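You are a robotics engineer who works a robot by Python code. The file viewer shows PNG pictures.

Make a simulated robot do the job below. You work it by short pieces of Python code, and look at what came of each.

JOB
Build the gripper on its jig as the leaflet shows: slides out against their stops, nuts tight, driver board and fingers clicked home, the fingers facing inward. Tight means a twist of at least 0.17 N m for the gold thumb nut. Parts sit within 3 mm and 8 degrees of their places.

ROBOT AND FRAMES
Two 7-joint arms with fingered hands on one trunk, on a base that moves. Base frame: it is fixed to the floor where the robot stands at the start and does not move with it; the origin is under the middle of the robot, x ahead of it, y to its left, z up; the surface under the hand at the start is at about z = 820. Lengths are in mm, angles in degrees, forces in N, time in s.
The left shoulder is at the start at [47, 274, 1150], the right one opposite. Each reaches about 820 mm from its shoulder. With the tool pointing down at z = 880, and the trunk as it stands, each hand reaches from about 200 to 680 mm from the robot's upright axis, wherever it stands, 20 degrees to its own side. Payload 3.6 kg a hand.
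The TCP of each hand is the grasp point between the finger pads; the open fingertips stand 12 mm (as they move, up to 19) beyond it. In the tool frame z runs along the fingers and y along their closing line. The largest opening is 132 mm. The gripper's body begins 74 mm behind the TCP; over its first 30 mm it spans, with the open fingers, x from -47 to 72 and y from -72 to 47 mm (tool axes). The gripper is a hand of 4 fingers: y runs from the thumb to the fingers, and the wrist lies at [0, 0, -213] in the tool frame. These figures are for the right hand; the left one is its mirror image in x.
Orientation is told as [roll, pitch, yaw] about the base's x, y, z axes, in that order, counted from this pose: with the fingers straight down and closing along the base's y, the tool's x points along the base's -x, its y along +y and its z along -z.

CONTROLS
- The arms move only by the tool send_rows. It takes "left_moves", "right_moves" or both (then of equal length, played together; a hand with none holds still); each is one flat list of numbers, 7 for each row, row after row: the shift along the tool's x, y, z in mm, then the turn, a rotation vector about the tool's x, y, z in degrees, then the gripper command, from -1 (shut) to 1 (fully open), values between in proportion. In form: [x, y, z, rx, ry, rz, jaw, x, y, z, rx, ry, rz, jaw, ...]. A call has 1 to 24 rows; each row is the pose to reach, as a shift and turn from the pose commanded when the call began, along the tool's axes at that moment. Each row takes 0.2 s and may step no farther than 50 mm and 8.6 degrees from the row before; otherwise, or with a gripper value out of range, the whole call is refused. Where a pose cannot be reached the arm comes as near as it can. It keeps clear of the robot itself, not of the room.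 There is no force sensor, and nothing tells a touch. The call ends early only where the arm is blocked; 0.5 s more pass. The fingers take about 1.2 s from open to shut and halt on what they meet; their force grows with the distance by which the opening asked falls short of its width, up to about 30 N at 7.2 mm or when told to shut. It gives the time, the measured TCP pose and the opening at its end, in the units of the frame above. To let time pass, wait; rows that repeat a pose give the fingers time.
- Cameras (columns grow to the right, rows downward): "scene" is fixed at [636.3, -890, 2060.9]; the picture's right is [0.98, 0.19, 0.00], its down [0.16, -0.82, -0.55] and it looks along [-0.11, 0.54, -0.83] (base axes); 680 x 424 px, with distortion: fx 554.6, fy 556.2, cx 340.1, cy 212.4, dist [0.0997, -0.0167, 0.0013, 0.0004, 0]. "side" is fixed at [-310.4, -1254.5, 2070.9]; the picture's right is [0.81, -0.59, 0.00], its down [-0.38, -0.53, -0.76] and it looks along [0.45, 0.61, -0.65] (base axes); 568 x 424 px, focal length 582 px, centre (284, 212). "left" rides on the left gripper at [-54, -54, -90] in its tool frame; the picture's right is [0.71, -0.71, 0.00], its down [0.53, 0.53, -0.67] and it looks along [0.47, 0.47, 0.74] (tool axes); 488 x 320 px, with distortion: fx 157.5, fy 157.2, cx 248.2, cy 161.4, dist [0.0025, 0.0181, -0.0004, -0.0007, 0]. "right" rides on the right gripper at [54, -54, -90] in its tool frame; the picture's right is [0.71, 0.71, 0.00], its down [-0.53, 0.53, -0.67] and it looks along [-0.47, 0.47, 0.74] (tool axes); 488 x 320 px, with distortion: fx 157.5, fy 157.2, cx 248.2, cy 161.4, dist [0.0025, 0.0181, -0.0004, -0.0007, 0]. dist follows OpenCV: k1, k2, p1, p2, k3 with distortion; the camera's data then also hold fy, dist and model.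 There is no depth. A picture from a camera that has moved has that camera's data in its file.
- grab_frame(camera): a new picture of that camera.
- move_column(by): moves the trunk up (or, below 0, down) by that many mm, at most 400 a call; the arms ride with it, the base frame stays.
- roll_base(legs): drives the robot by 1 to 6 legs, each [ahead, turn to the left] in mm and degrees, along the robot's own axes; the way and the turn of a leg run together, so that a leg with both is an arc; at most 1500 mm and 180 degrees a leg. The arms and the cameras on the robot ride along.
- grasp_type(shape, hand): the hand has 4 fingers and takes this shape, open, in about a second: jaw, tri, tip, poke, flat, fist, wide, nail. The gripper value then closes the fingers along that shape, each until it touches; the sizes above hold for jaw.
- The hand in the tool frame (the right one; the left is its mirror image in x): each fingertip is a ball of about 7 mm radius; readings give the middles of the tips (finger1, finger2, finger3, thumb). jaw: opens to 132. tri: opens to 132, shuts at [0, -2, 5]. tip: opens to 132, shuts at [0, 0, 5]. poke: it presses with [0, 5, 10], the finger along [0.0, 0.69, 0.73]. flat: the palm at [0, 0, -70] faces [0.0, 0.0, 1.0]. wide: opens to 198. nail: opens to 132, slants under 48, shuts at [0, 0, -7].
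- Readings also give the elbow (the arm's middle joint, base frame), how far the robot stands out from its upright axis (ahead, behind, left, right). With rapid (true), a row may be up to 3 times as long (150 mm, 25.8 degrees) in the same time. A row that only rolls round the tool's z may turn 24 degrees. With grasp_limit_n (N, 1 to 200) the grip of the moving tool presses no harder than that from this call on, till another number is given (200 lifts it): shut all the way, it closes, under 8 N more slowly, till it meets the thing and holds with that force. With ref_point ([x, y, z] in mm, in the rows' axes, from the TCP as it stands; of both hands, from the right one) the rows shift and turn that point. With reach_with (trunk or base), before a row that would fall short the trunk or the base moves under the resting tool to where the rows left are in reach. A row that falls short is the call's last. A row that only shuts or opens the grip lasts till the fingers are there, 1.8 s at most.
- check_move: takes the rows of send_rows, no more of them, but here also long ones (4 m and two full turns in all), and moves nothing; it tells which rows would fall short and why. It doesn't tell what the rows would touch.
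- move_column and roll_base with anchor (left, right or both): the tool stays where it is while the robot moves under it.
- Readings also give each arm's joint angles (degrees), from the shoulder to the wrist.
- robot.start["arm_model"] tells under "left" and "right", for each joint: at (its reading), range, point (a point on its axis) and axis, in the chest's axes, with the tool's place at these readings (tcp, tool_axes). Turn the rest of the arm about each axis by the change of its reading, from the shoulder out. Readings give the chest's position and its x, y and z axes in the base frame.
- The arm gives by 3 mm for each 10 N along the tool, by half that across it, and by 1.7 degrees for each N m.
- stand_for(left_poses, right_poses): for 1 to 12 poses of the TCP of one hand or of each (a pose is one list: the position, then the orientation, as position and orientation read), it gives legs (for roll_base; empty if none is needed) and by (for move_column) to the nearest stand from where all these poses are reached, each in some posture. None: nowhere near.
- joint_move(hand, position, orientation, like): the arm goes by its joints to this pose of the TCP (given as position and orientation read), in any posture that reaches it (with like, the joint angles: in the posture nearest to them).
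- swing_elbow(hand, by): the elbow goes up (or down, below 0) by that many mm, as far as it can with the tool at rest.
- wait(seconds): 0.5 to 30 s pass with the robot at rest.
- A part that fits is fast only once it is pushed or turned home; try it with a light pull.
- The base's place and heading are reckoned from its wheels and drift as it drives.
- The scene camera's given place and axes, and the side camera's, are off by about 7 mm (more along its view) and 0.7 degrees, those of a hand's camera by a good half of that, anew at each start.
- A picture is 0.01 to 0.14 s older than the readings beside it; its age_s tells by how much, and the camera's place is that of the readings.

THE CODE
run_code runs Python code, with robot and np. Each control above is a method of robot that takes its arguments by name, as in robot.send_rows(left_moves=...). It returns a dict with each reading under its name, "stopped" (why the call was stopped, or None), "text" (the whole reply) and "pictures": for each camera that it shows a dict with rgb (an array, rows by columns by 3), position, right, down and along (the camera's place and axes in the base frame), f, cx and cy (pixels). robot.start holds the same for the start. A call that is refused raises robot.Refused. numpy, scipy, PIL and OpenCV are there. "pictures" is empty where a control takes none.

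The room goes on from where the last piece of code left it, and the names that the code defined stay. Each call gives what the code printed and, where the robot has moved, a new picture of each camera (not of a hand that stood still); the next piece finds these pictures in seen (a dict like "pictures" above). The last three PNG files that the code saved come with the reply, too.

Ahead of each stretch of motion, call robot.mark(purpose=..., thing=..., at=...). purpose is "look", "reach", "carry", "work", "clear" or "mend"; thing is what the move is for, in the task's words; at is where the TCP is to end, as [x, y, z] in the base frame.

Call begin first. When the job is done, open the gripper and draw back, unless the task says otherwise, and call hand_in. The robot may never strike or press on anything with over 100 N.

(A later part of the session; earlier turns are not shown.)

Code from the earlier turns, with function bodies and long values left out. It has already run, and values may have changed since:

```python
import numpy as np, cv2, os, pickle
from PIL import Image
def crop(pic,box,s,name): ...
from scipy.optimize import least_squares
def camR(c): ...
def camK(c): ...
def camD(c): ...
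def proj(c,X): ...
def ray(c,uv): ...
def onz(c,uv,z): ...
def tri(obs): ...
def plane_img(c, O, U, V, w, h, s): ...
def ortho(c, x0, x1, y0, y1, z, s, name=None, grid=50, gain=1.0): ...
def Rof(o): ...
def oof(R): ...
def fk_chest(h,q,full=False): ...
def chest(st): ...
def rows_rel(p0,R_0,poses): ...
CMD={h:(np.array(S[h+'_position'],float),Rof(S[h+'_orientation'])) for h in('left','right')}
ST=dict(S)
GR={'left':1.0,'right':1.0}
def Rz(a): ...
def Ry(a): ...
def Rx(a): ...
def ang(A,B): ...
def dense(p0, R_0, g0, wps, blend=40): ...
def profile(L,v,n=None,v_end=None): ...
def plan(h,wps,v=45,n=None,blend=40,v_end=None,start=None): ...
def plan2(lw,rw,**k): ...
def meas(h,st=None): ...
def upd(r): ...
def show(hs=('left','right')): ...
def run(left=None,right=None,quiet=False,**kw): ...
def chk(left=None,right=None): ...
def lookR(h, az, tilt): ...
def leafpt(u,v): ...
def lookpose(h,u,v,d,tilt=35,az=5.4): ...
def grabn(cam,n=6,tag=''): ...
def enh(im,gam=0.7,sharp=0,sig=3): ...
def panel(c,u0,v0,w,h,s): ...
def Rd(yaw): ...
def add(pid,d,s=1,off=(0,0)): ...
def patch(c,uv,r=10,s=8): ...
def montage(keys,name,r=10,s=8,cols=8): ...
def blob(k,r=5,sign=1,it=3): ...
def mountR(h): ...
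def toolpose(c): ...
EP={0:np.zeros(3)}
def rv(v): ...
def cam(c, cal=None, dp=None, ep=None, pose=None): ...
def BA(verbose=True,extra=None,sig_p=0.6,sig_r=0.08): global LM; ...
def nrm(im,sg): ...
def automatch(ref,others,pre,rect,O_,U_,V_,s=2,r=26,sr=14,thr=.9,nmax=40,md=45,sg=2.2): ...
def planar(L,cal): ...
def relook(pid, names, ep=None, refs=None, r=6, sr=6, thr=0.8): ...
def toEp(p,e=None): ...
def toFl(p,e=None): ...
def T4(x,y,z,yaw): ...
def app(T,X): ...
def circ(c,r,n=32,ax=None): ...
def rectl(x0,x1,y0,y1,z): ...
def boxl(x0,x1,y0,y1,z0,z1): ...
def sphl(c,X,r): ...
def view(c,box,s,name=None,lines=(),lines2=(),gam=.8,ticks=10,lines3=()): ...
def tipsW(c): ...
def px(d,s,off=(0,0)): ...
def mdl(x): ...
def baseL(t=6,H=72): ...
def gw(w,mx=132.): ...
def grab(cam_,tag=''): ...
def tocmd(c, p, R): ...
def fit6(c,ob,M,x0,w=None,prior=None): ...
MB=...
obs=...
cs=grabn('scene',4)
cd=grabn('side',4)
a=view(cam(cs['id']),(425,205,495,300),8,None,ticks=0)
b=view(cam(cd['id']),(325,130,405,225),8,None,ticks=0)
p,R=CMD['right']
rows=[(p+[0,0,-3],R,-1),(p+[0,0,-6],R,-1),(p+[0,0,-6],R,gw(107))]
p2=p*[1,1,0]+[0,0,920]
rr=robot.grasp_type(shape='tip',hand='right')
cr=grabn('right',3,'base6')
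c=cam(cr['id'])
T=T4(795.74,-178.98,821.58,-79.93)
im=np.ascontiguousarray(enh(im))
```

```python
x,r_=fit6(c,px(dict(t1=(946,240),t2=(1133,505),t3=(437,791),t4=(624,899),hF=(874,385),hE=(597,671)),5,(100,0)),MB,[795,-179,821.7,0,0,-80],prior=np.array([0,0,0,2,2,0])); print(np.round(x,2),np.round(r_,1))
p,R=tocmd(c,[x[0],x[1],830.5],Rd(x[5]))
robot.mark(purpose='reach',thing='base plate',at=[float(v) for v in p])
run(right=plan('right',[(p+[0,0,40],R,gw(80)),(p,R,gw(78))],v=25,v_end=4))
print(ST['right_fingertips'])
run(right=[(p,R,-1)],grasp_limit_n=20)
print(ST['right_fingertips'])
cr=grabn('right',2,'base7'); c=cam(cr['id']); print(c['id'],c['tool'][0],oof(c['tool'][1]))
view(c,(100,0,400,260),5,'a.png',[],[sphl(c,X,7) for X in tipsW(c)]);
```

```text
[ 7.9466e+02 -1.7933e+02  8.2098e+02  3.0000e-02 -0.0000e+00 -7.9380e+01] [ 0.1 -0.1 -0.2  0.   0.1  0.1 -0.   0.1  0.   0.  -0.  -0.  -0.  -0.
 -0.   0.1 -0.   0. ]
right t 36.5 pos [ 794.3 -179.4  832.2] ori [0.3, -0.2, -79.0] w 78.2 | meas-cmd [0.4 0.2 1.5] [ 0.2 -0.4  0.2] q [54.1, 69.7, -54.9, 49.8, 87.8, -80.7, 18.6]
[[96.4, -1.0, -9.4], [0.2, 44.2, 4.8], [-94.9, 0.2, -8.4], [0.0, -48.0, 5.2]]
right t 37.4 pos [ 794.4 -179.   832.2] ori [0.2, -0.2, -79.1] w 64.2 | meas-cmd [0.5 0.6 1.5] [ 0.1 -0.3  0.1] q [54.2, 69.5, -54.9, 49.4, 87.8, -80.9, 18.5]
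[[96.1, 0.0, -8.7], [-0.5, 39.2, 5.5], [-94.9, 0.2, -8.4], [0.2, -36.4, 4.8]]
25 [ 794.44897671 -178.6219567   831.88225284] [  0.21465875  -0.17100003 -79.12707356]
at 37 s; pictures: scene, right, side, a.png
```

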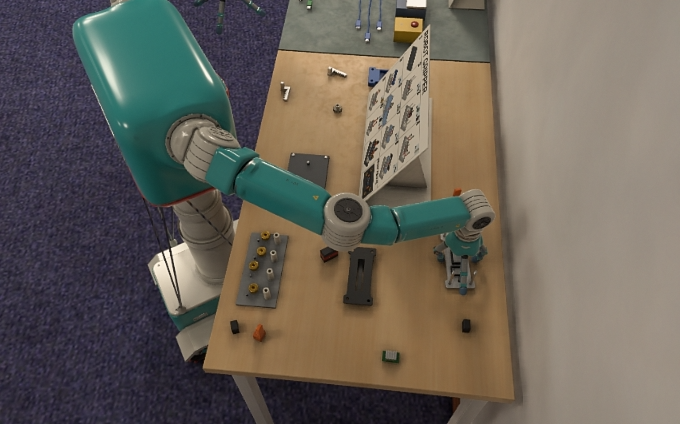

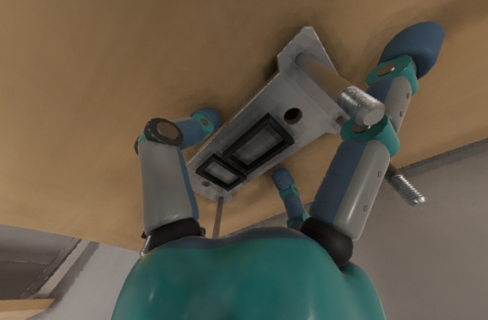

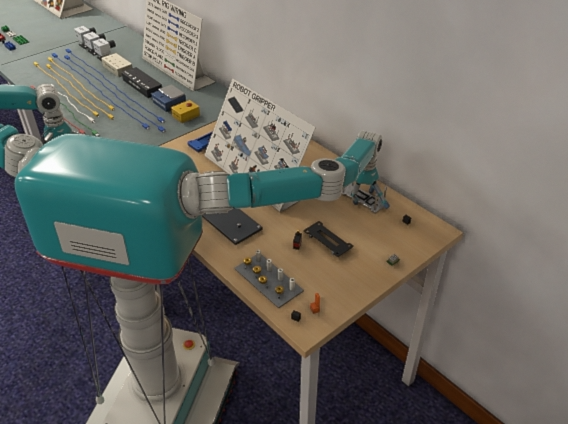

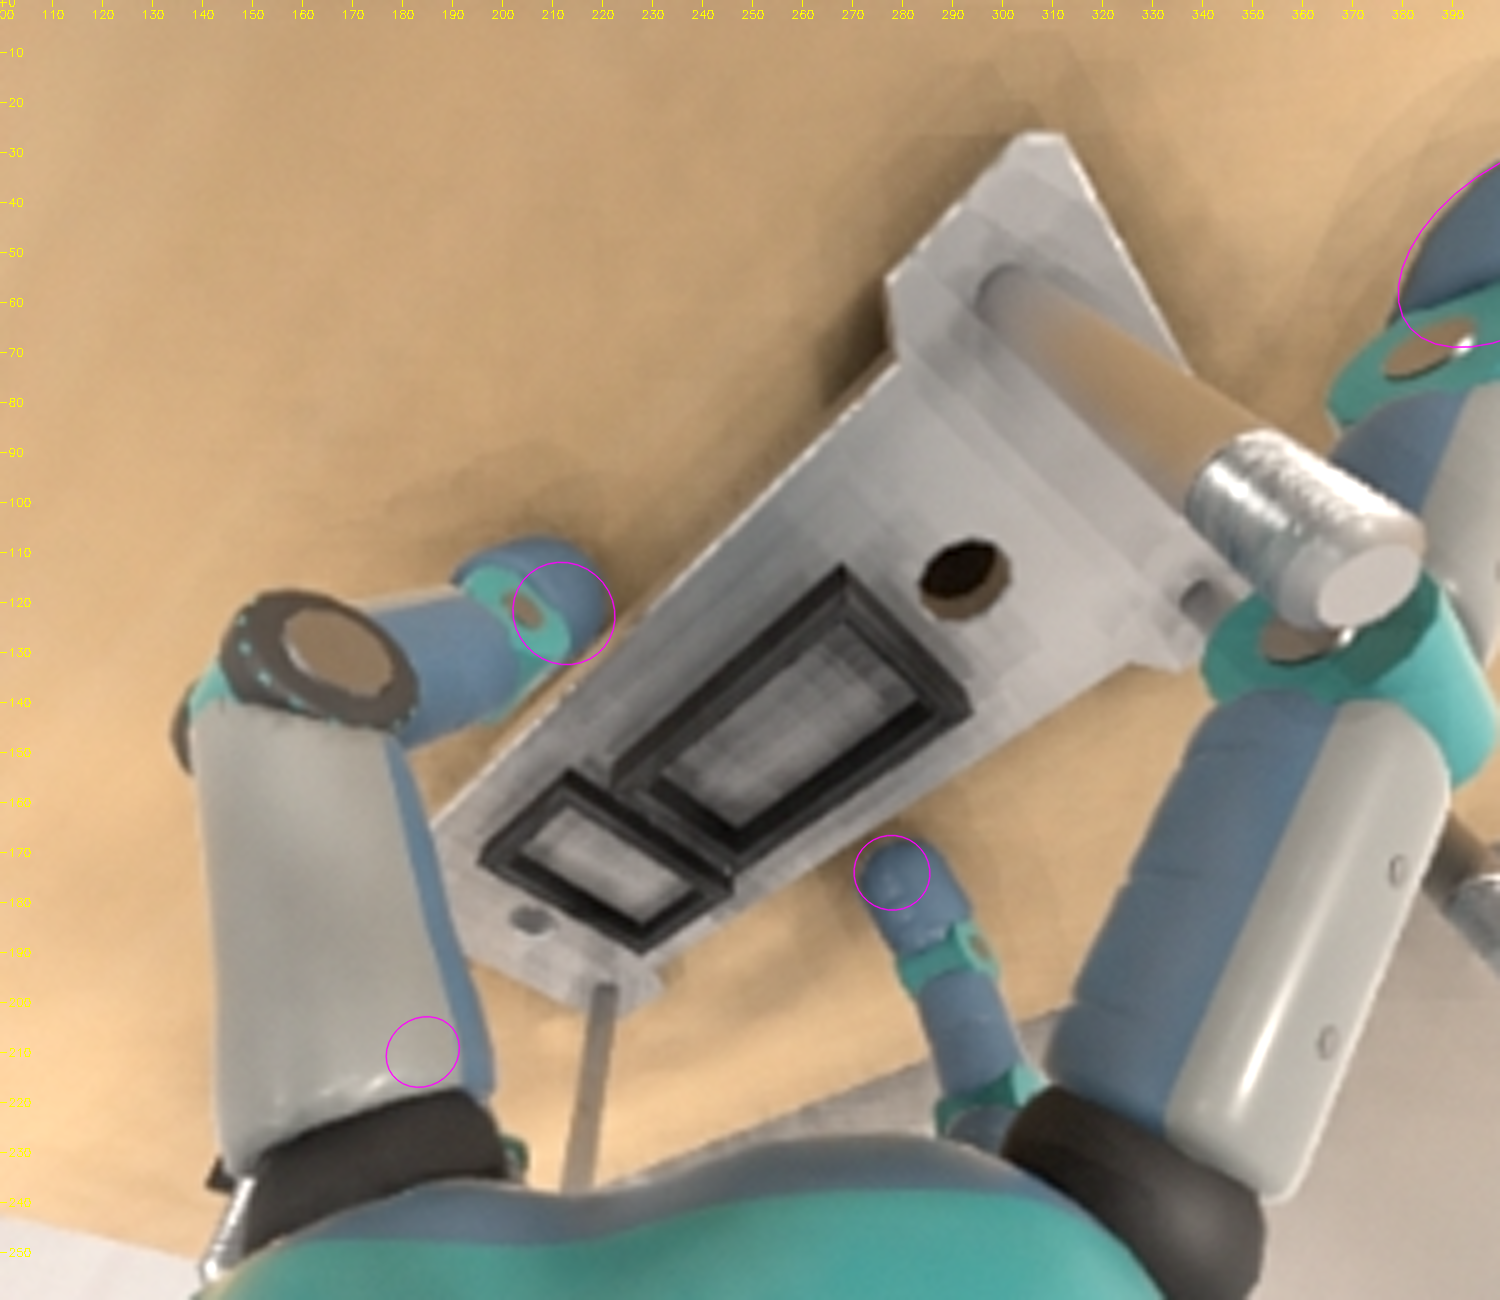

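```python
p,R=CMD['right']
run(right=[(p+[0,0,1.8],R,-1)]*3)
print(ST['right_fingertips'])
cr=grabn('right',2,'base8'); c=cam(cr['id']); print(c['id'],c['tool'][0],oof(c['tool'][1]))
view(c,(100,0,400,260),5,'a.png',[],[sphl(c,X,7) for X in tipsW(c)]);
```

```text
right t 38.5 pos [ 793.9 -178.6  832.9] ori [0.1, -0.2, -79.1] w 51.8 | meas-cmd [0.  1.  0.4] [ 0.1 -0.2  0.1] q [54.3, 69.6, -54.9, 49.6, 87.8, -81.1, 18.6]
[[93.9, -0.2, -7.1], [-0.4, 32.2, 4.9], [-90.6, -0.4, -5.2], [-0.5, -32.4, 5.5]]
26 [ 793.72900908 -177.71543602  832.82956435] [  0.09650334  -0.17784606 -79.07391952]
at 38 s; pictures: scene, right, side, a.png
```

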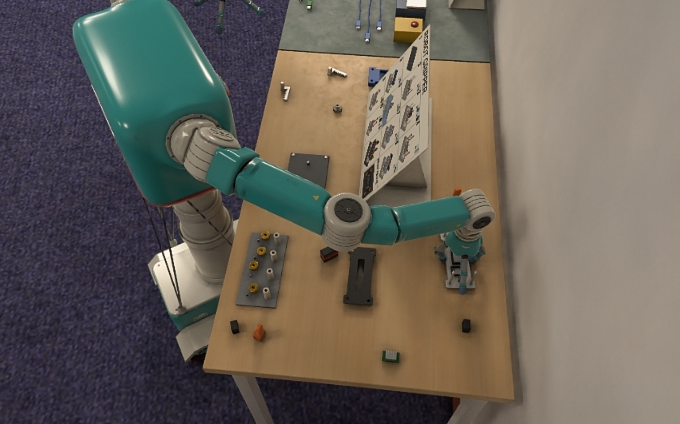

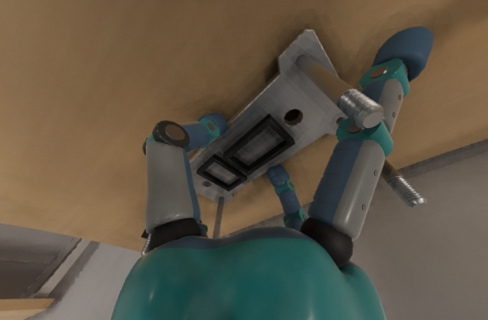

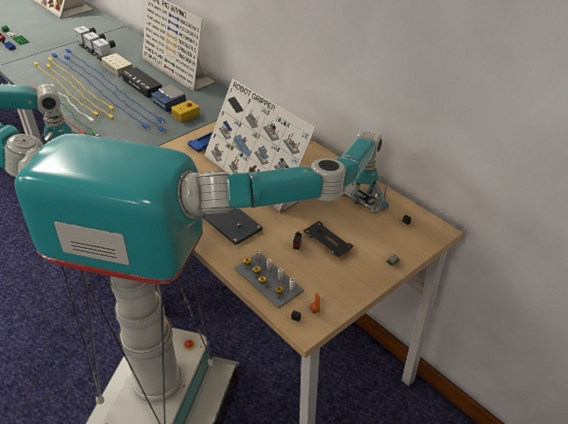

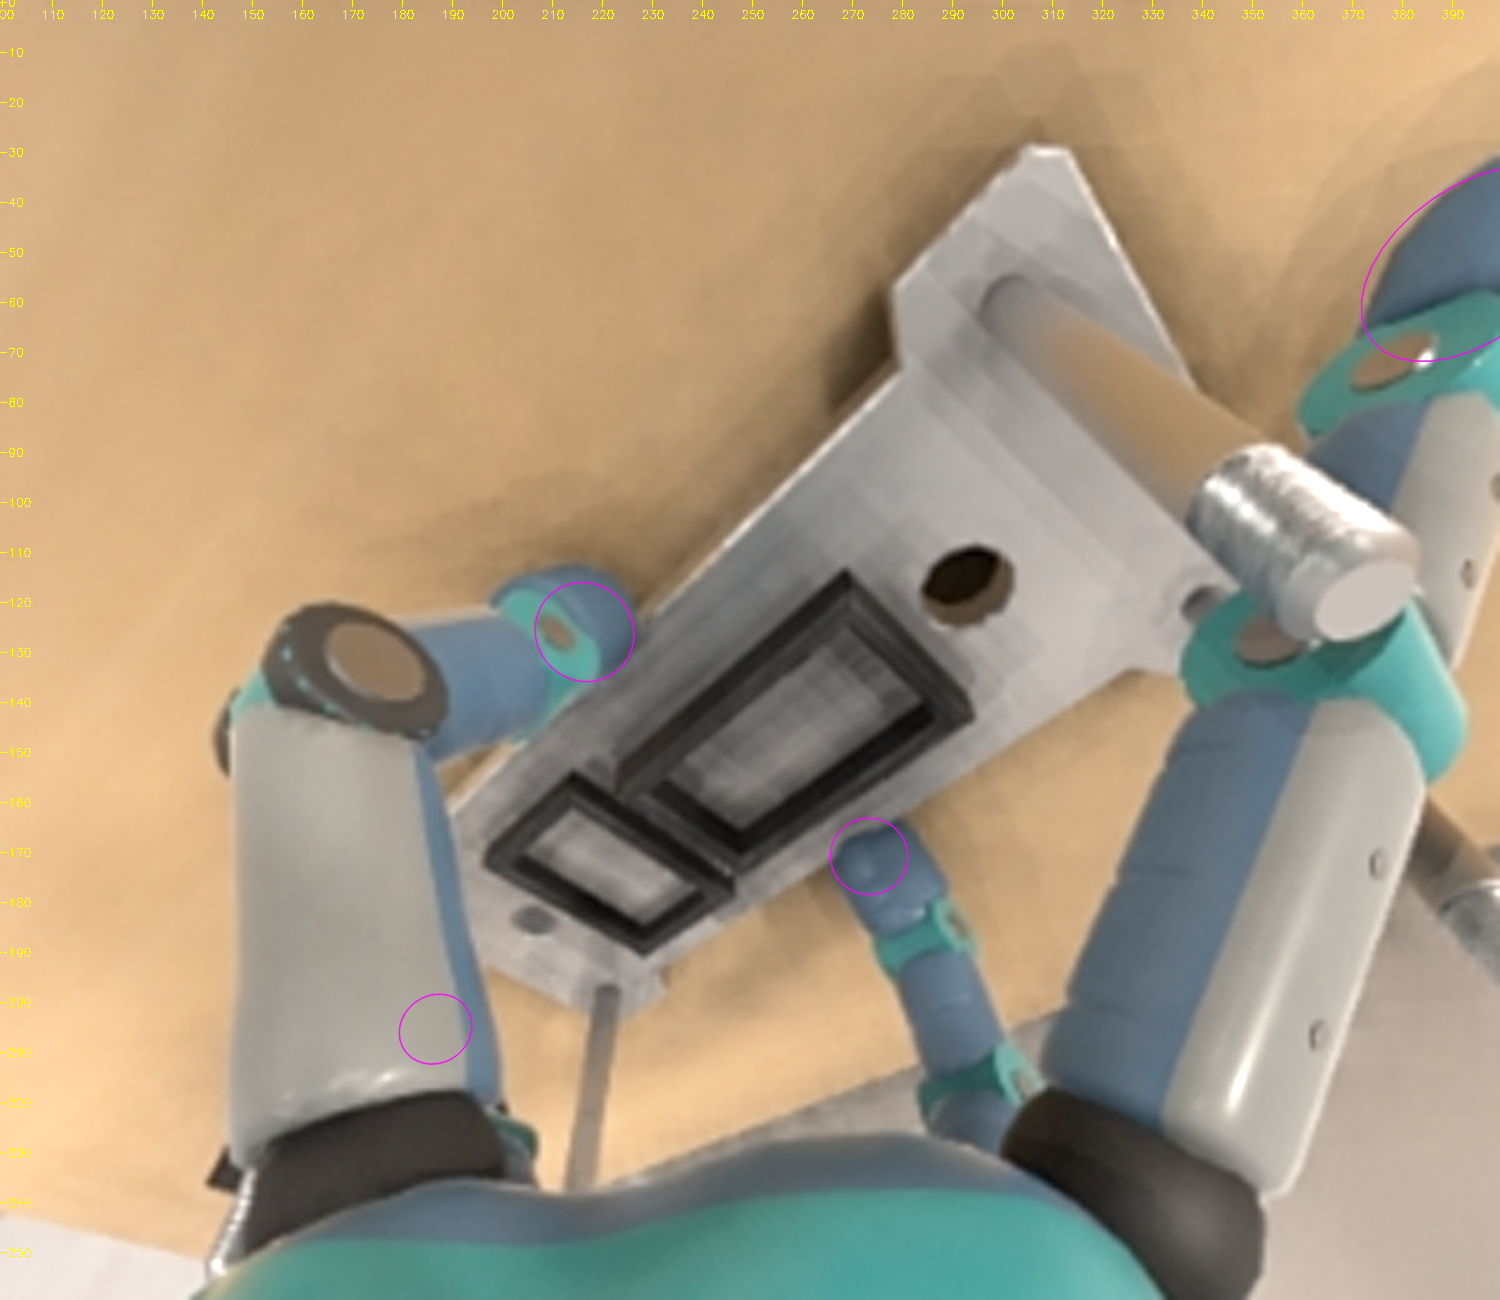

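```python
robot.mark(purpose='carry',thing='base plate',at=[370,-26,845])
p,R=CMD['right']
run(right=[(p+[0,0,d],R,-1) for d in(3,7,11,14)])
print(ST['right_fingertips'])
cr=grabn('right',2,'base9'); c=cam(cr['id']); print(c['id'],c['tool'][0],oof(c['tool'][1]))
view(c,(130,0,430,260),5,'a.png',[],[sphl(c,X,7) for X in tipsW(c)]);
```

```text
right t 39.8 pos [ 793.1 -179.5  845.5] ori [0.0, -0.1, -79.1] w 48.4 | meas-cmd [-0.8  0.1 -1. ] [ 0.2 -0.   0.1] q [54.9, 70.7, -54.5, 50.7, 87.9, -82.5, 19.0]
[[85.1, -0.7, -1.1], [0.4, 27.0, 3.6], [-81.9, -0.4, 2.1], [0.7, -27.1, 3.2]]
27 [ 794.06792867 -179.7240094   845.64054317] [ 1.11491040e-03 -1.90496202e-01 -7.90458839e+01]
at 40 s; pictures: scene, right, side, a.png
```

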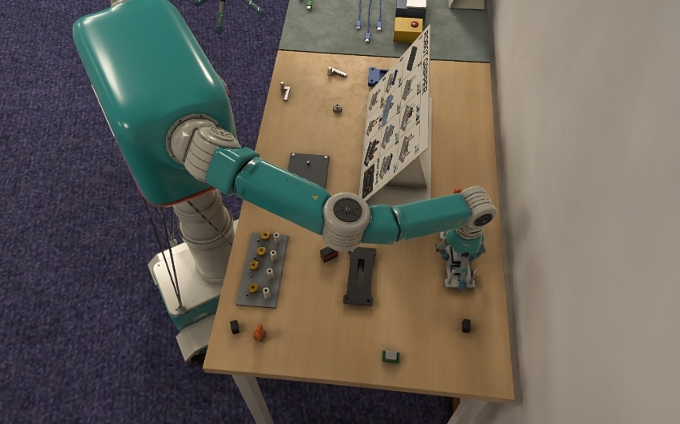

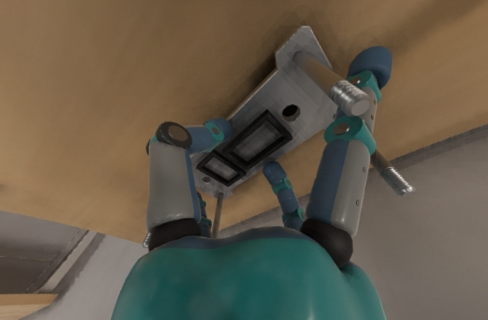

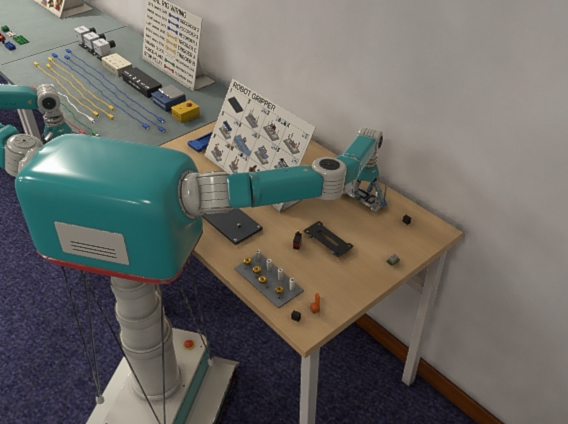

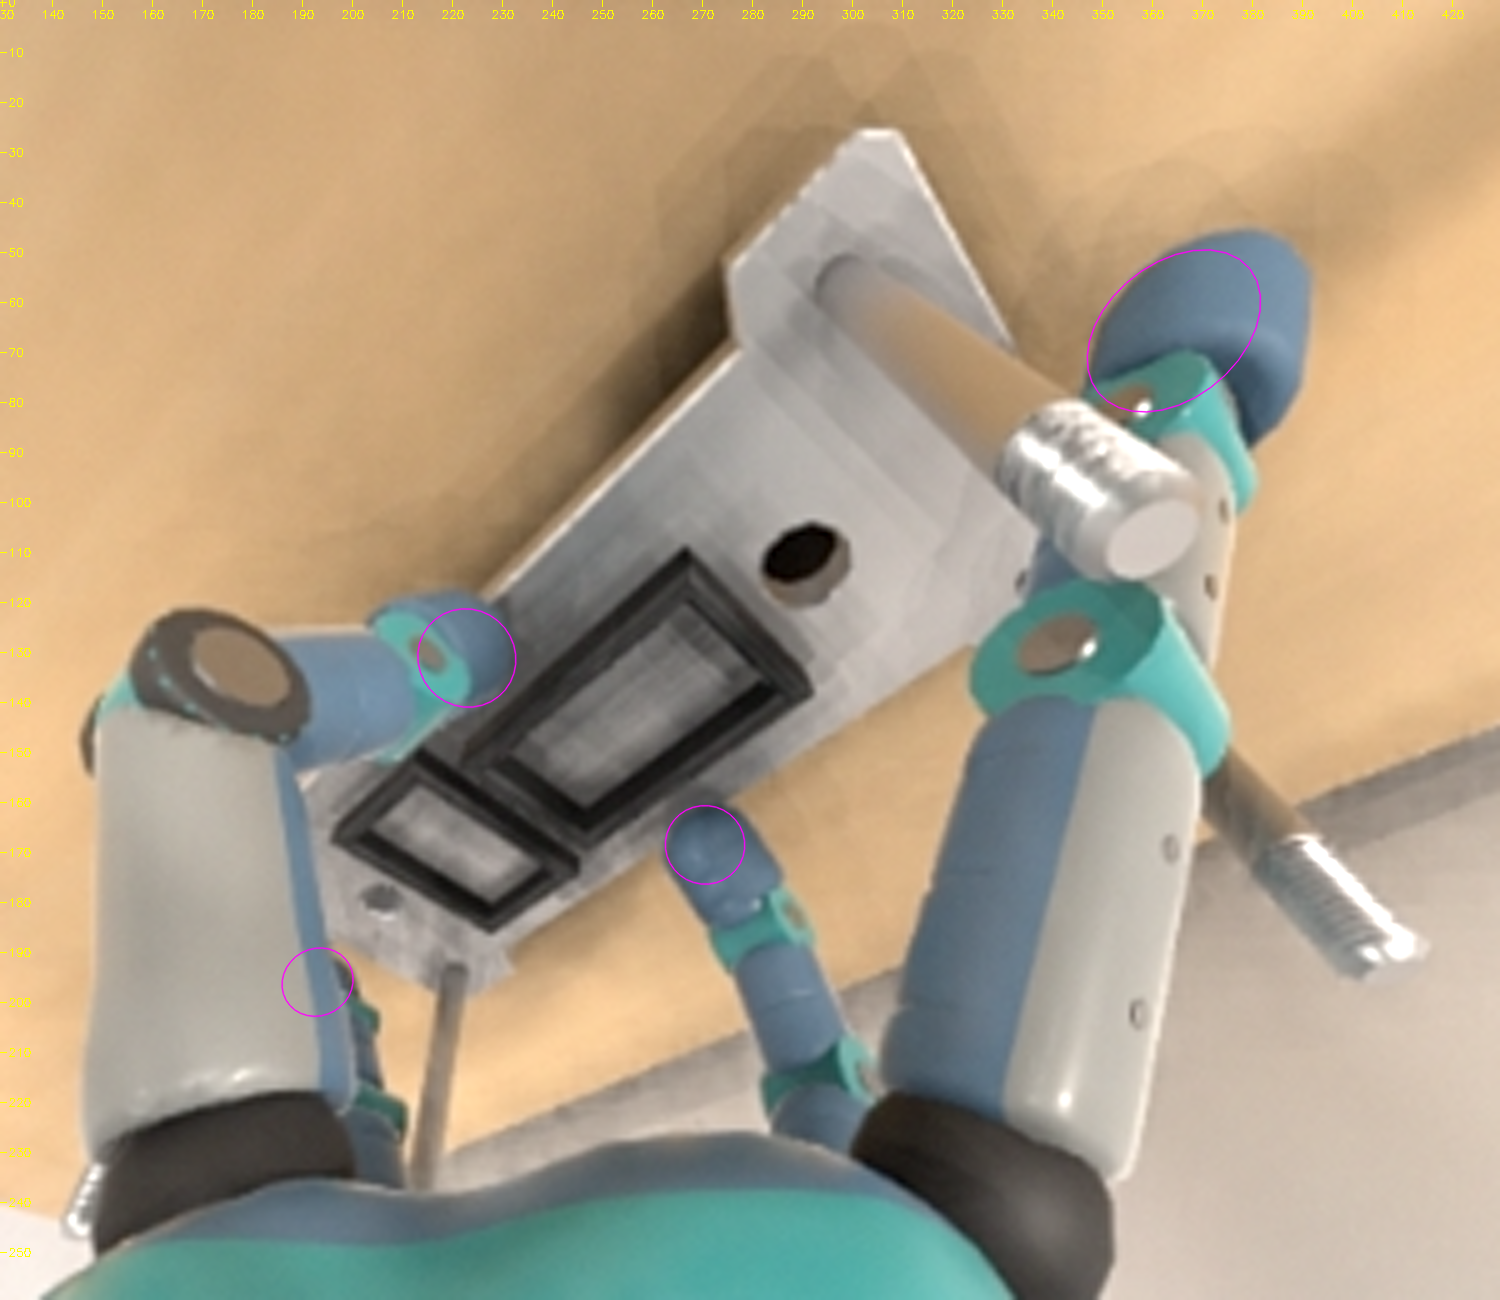

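```python
MB.update(b1=[-66,-25,6],b2=[-66,25,6],p1=[-33.7,-13.7,6],p2=[-33.7,13.7,13],p3=[45.5,18.7,13],p4=[45.5,-18.7,13])
for i,o,off in[(25,dict(t1=(1366,585),hF=(964,581),hE=(533,921),b4=(604,988),b1=(1012,296)),(100,0)),(26,dict(t1=(1362,600),hF=(968,587),hE=(536,921),b4=(608,988),b1=(1015,306)),(100,0)),(27,dict(t1=(1151,537),hF=(806,565),hE=(383,902),b4=(454,968),b1=(851,285),t2=(1387,958)),(130,0))]:
    c=cam(i); x,r=fit6(c,px(o,5,off),MB,[796,-178,820,0,0,-80]); print(i,np.round(x,2).tolist(),'rel tool',np.round(x[:3]-c['tool'][0],2),np.round(np.abs(r).max(),2))
rr=robot.wait(seconds=2); upd(rr); show(['right']); print(ST['right_fingertips'])
cr=grabn('right',2,'base10'); c=cam(cr['id']); print(c['id'],c['tool'][0],oof(c['tool'][1]))
view(c,(130,0,430,260),5,'a.png',[],[sphl(c,X,7) for X in tipsW(c)]);
```

```text
25 [794.1, -179.78, 821.16, 0.12, 0.4, -79.52] rel tool [ -0.35  -1.16 -10.72] 0.57
26 [794.47, -178.86, 821.66, 0.23, 0.4, -79.58] rel tool [  0.74  -1.14 -11.17] 0.42
27 [793.33, -181.03, 830.01, 0.13, 0.5, -79.45] rel tool [ -0.74  -1.31 -15.63] 1.0
right t 41.8 pos [ 793.2 -179.2  847.4] ori [0.0, -0.1, -79.1] w 48.4 | meas-cmd [-0.7  0.4  0.9] [ 0.2 -0.   0.1] q [54.9, 70.9, -54.4, 51.0, 88.0, -82.6, 19.1]
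[[85.1, -0.7, -1.1], [0.4, 27.0, 3.6], [-82.8, -0.9, 1.1], [0.7, -27.1, 3.2]]
28 [ 793.28140505 -179.14872789  846.78793845] [ 3.16974977e-02 -1.54551963e-01 -7.90585167e+01]
at 42 s; pictures: scene, side, a.png
```

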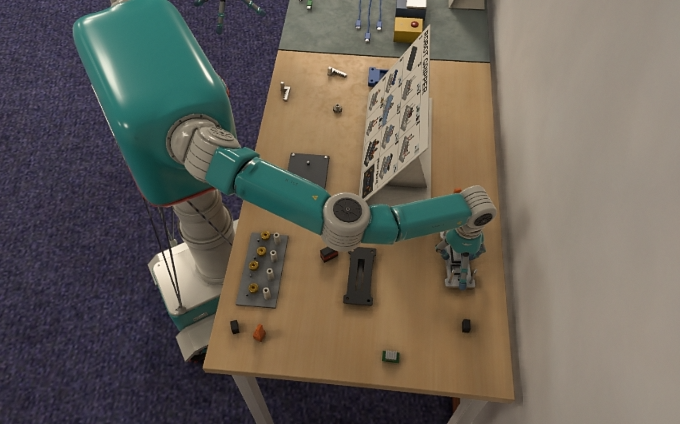

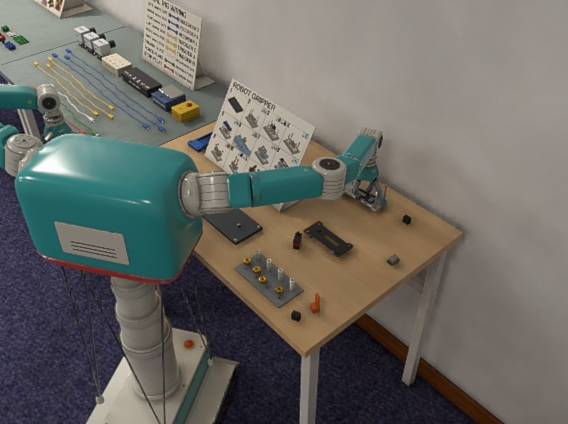

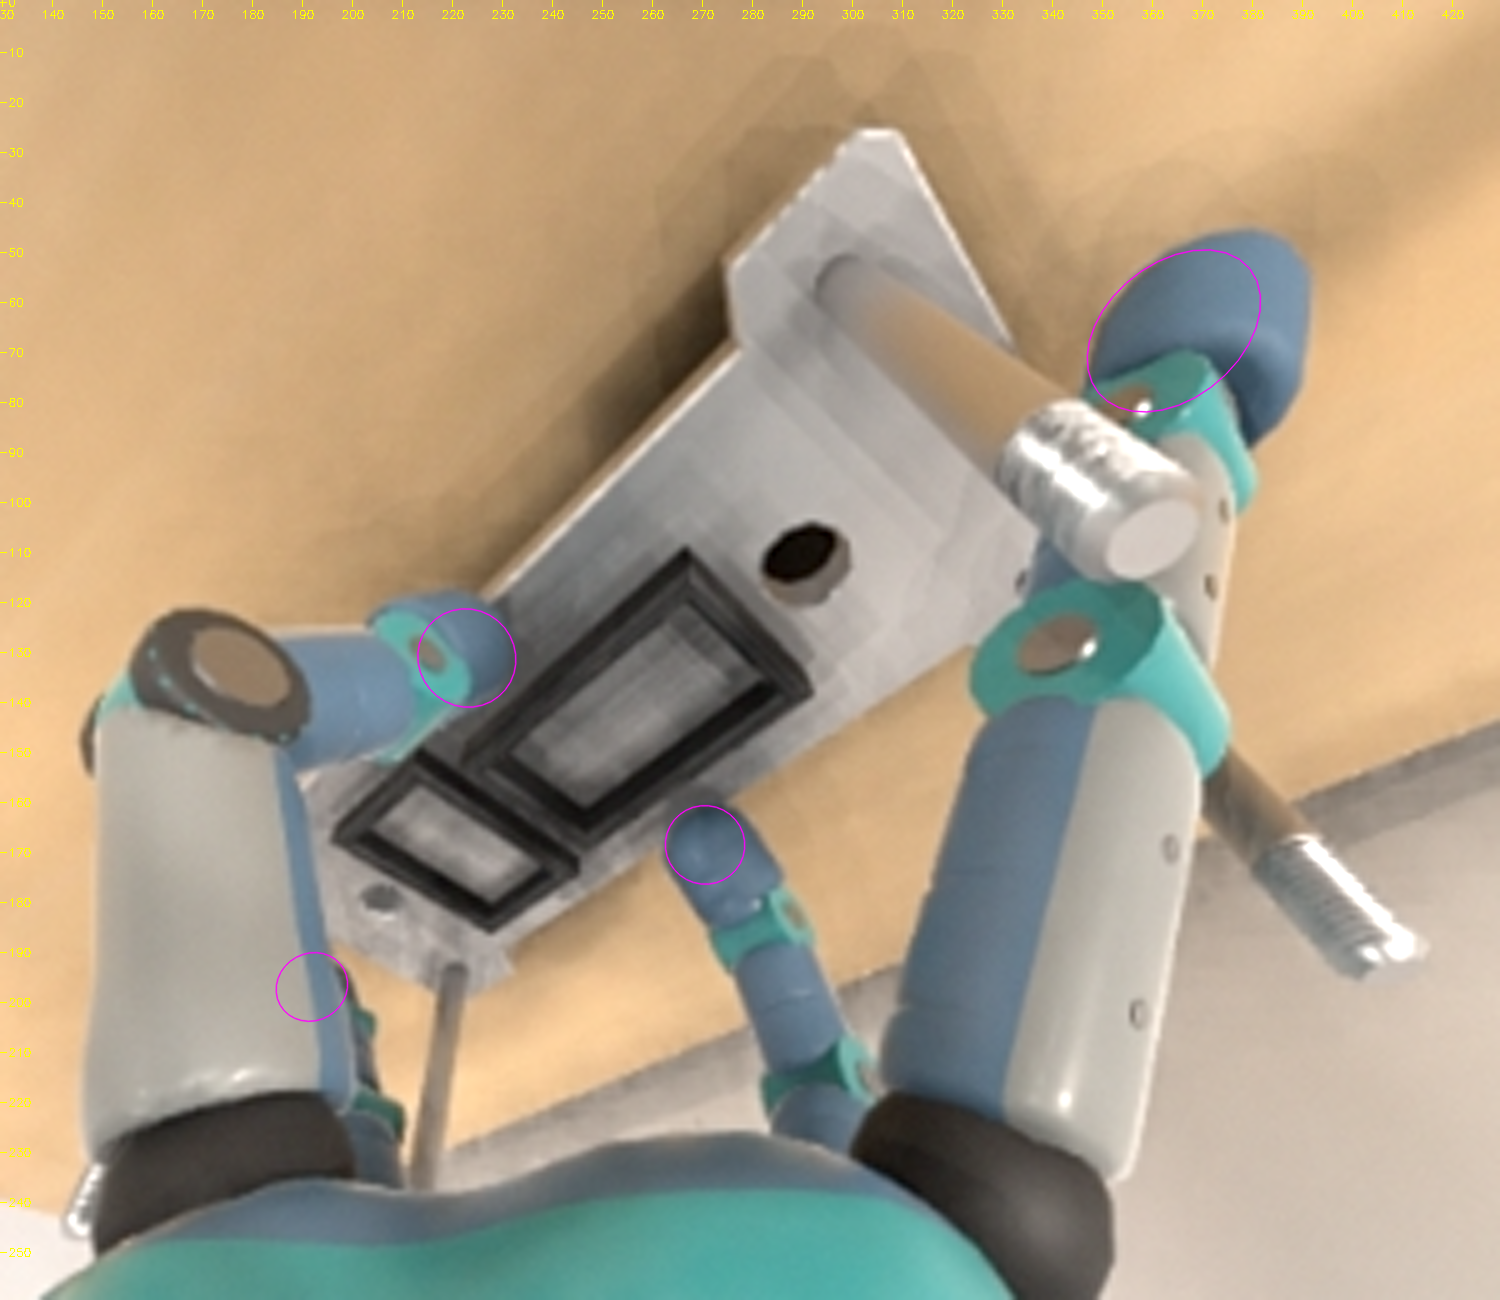

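```python
p,R=CMD['right']
r=plan('right',[([785,-181,872],Rd(-75),-1),([720,-190,880],Rd(10),-1),([640,-195,888],Rd(95.5),-1)],v=44,blend=30)
print(len(r)); t=chk(right=r)
if 'every row' in t:
    run(right=r); print(ST['right_fingertips'])
    cr=grabn('right',2,'base11'); c=cam(cr['id']); print(c['id'],c['tool'][0],oof(c['tool'][1]))
    view(c,(130,0,430,260),4,'a.png',[],[sphl(c,X,7) for X in tipsW(c)]);
```

```text
25
every row is in reach
right t 47.7 pos [ 640.7 -194.1  887.1] ori [-0.2, 0.0, 95.5] w 48.4 | meas-cmd [ 0.7  0.9 -0.9] [ 0.  -0.2  0. ] q [36.9, 99.2, -48.3, 104.8, 96.7, -73.2, -128.0]
[[85.1, -0.7, -1.1], [0.4, 27.0, 3.6], [-82.8, -0.9, 1.1], [0.7, -27.1, 3.2]]
29 [ 641.01820034 -194.25444613  887.31816784] [-1.80373266e-01 -6.24597716e-03  9.55210819e+01]
at 48 s; pictures: scene, right, side, a.png
```

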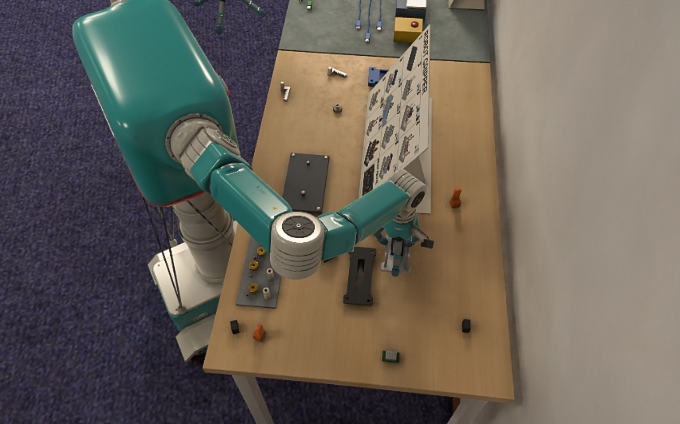

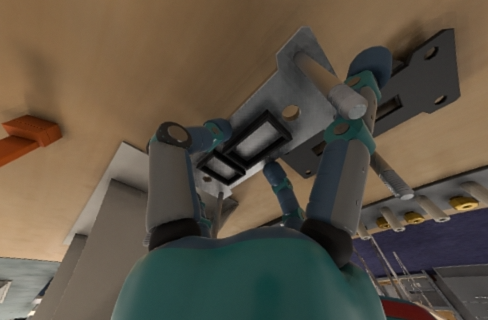

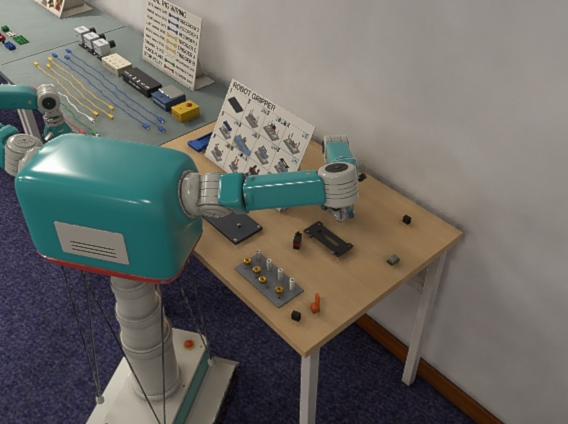

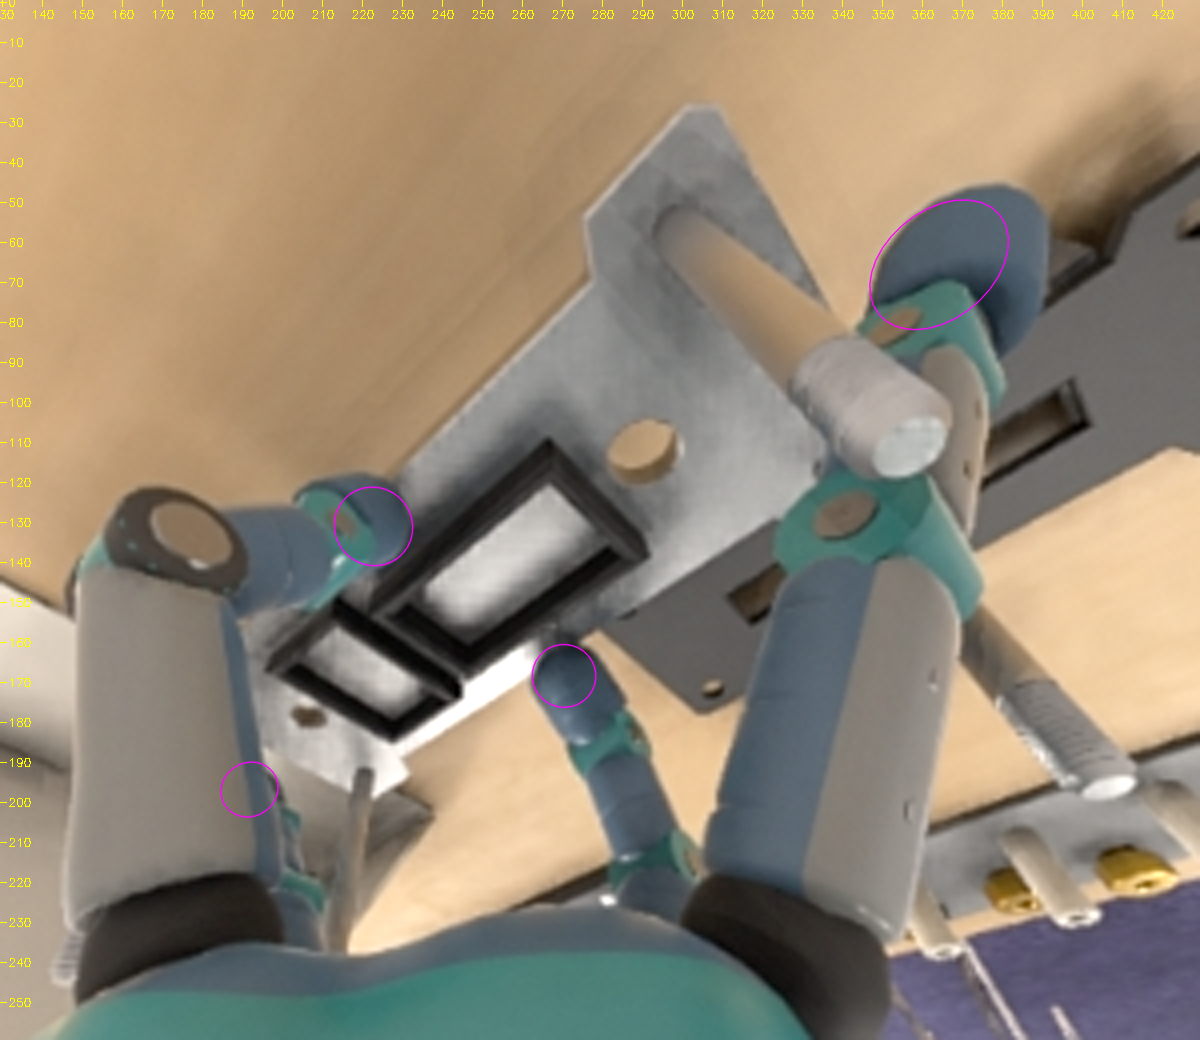

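```python
rr=robot.roll_base(legs=[[0,-28]],anchor='right'); upd(rr); print(rr['text'])
EPOCH=2; EP[2]=EP[1]*.3
for h in CMD: CMD[h]=meas(h)
cr=grabn('right',3,'back'); print(cr['id'])
view(cam(29),(300,0,488,260),5,'a.png');view(cam(cr['id']),(300,0,488,260),5,'b.png');
```

```text
t: 52.6
left_position: [264.4, 395.2, 948.3]
left_orientation: [0.1, -0.2, -119.1]
left_grip_width: 195.8
left_shape: wide
left_fingertips: [[-104.4, 0.2, -18.0], [-0.7, 103.8, -18.8], [103.9, 0.4, -18.0], [0.6, -105.1, -20.1]]
left_joint angles: [87.6, 94.6, -85.6, 136.5, -81.7, 75.9, -161.5]
left_elbow: [51.2, 585.0, 1227.4]
right_position: [641.6, -203.2, 886.7]
right_orientation: [0.1, 0.1, 94.7]
right_grip_width: 48.4
right_shape: tip
right_fingertips: [[85.1, -0.7, -1.1], [0.4, 27.0, 3.6], [-82.8, -0.9, 1.1], [0.7, -27.1, 3.2]]
right_joint angles: [69.1, 49.0, -55.8, 67.9, 78.5, -93.1, -143.6]
right_elbow: [403.0, -372.4, 1089.8]
trunk travel left (down, up): [-404.0, 271.0]
robot x, y, heading: [16.8, 3.4, 11.0]
stands out: [647.0, 261.0, 636.0, 513.0]
chest position: [23.7, 4.9, 1128.0]
chest axes: [[0.9808, 0.1912, -0.0374], [-0.1914, 0.9815, 0.0002], [0.0368, 0.007, 0.9993]]
30
at 53 s; pictures: scene, right, left, side, a.png, b.png
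```

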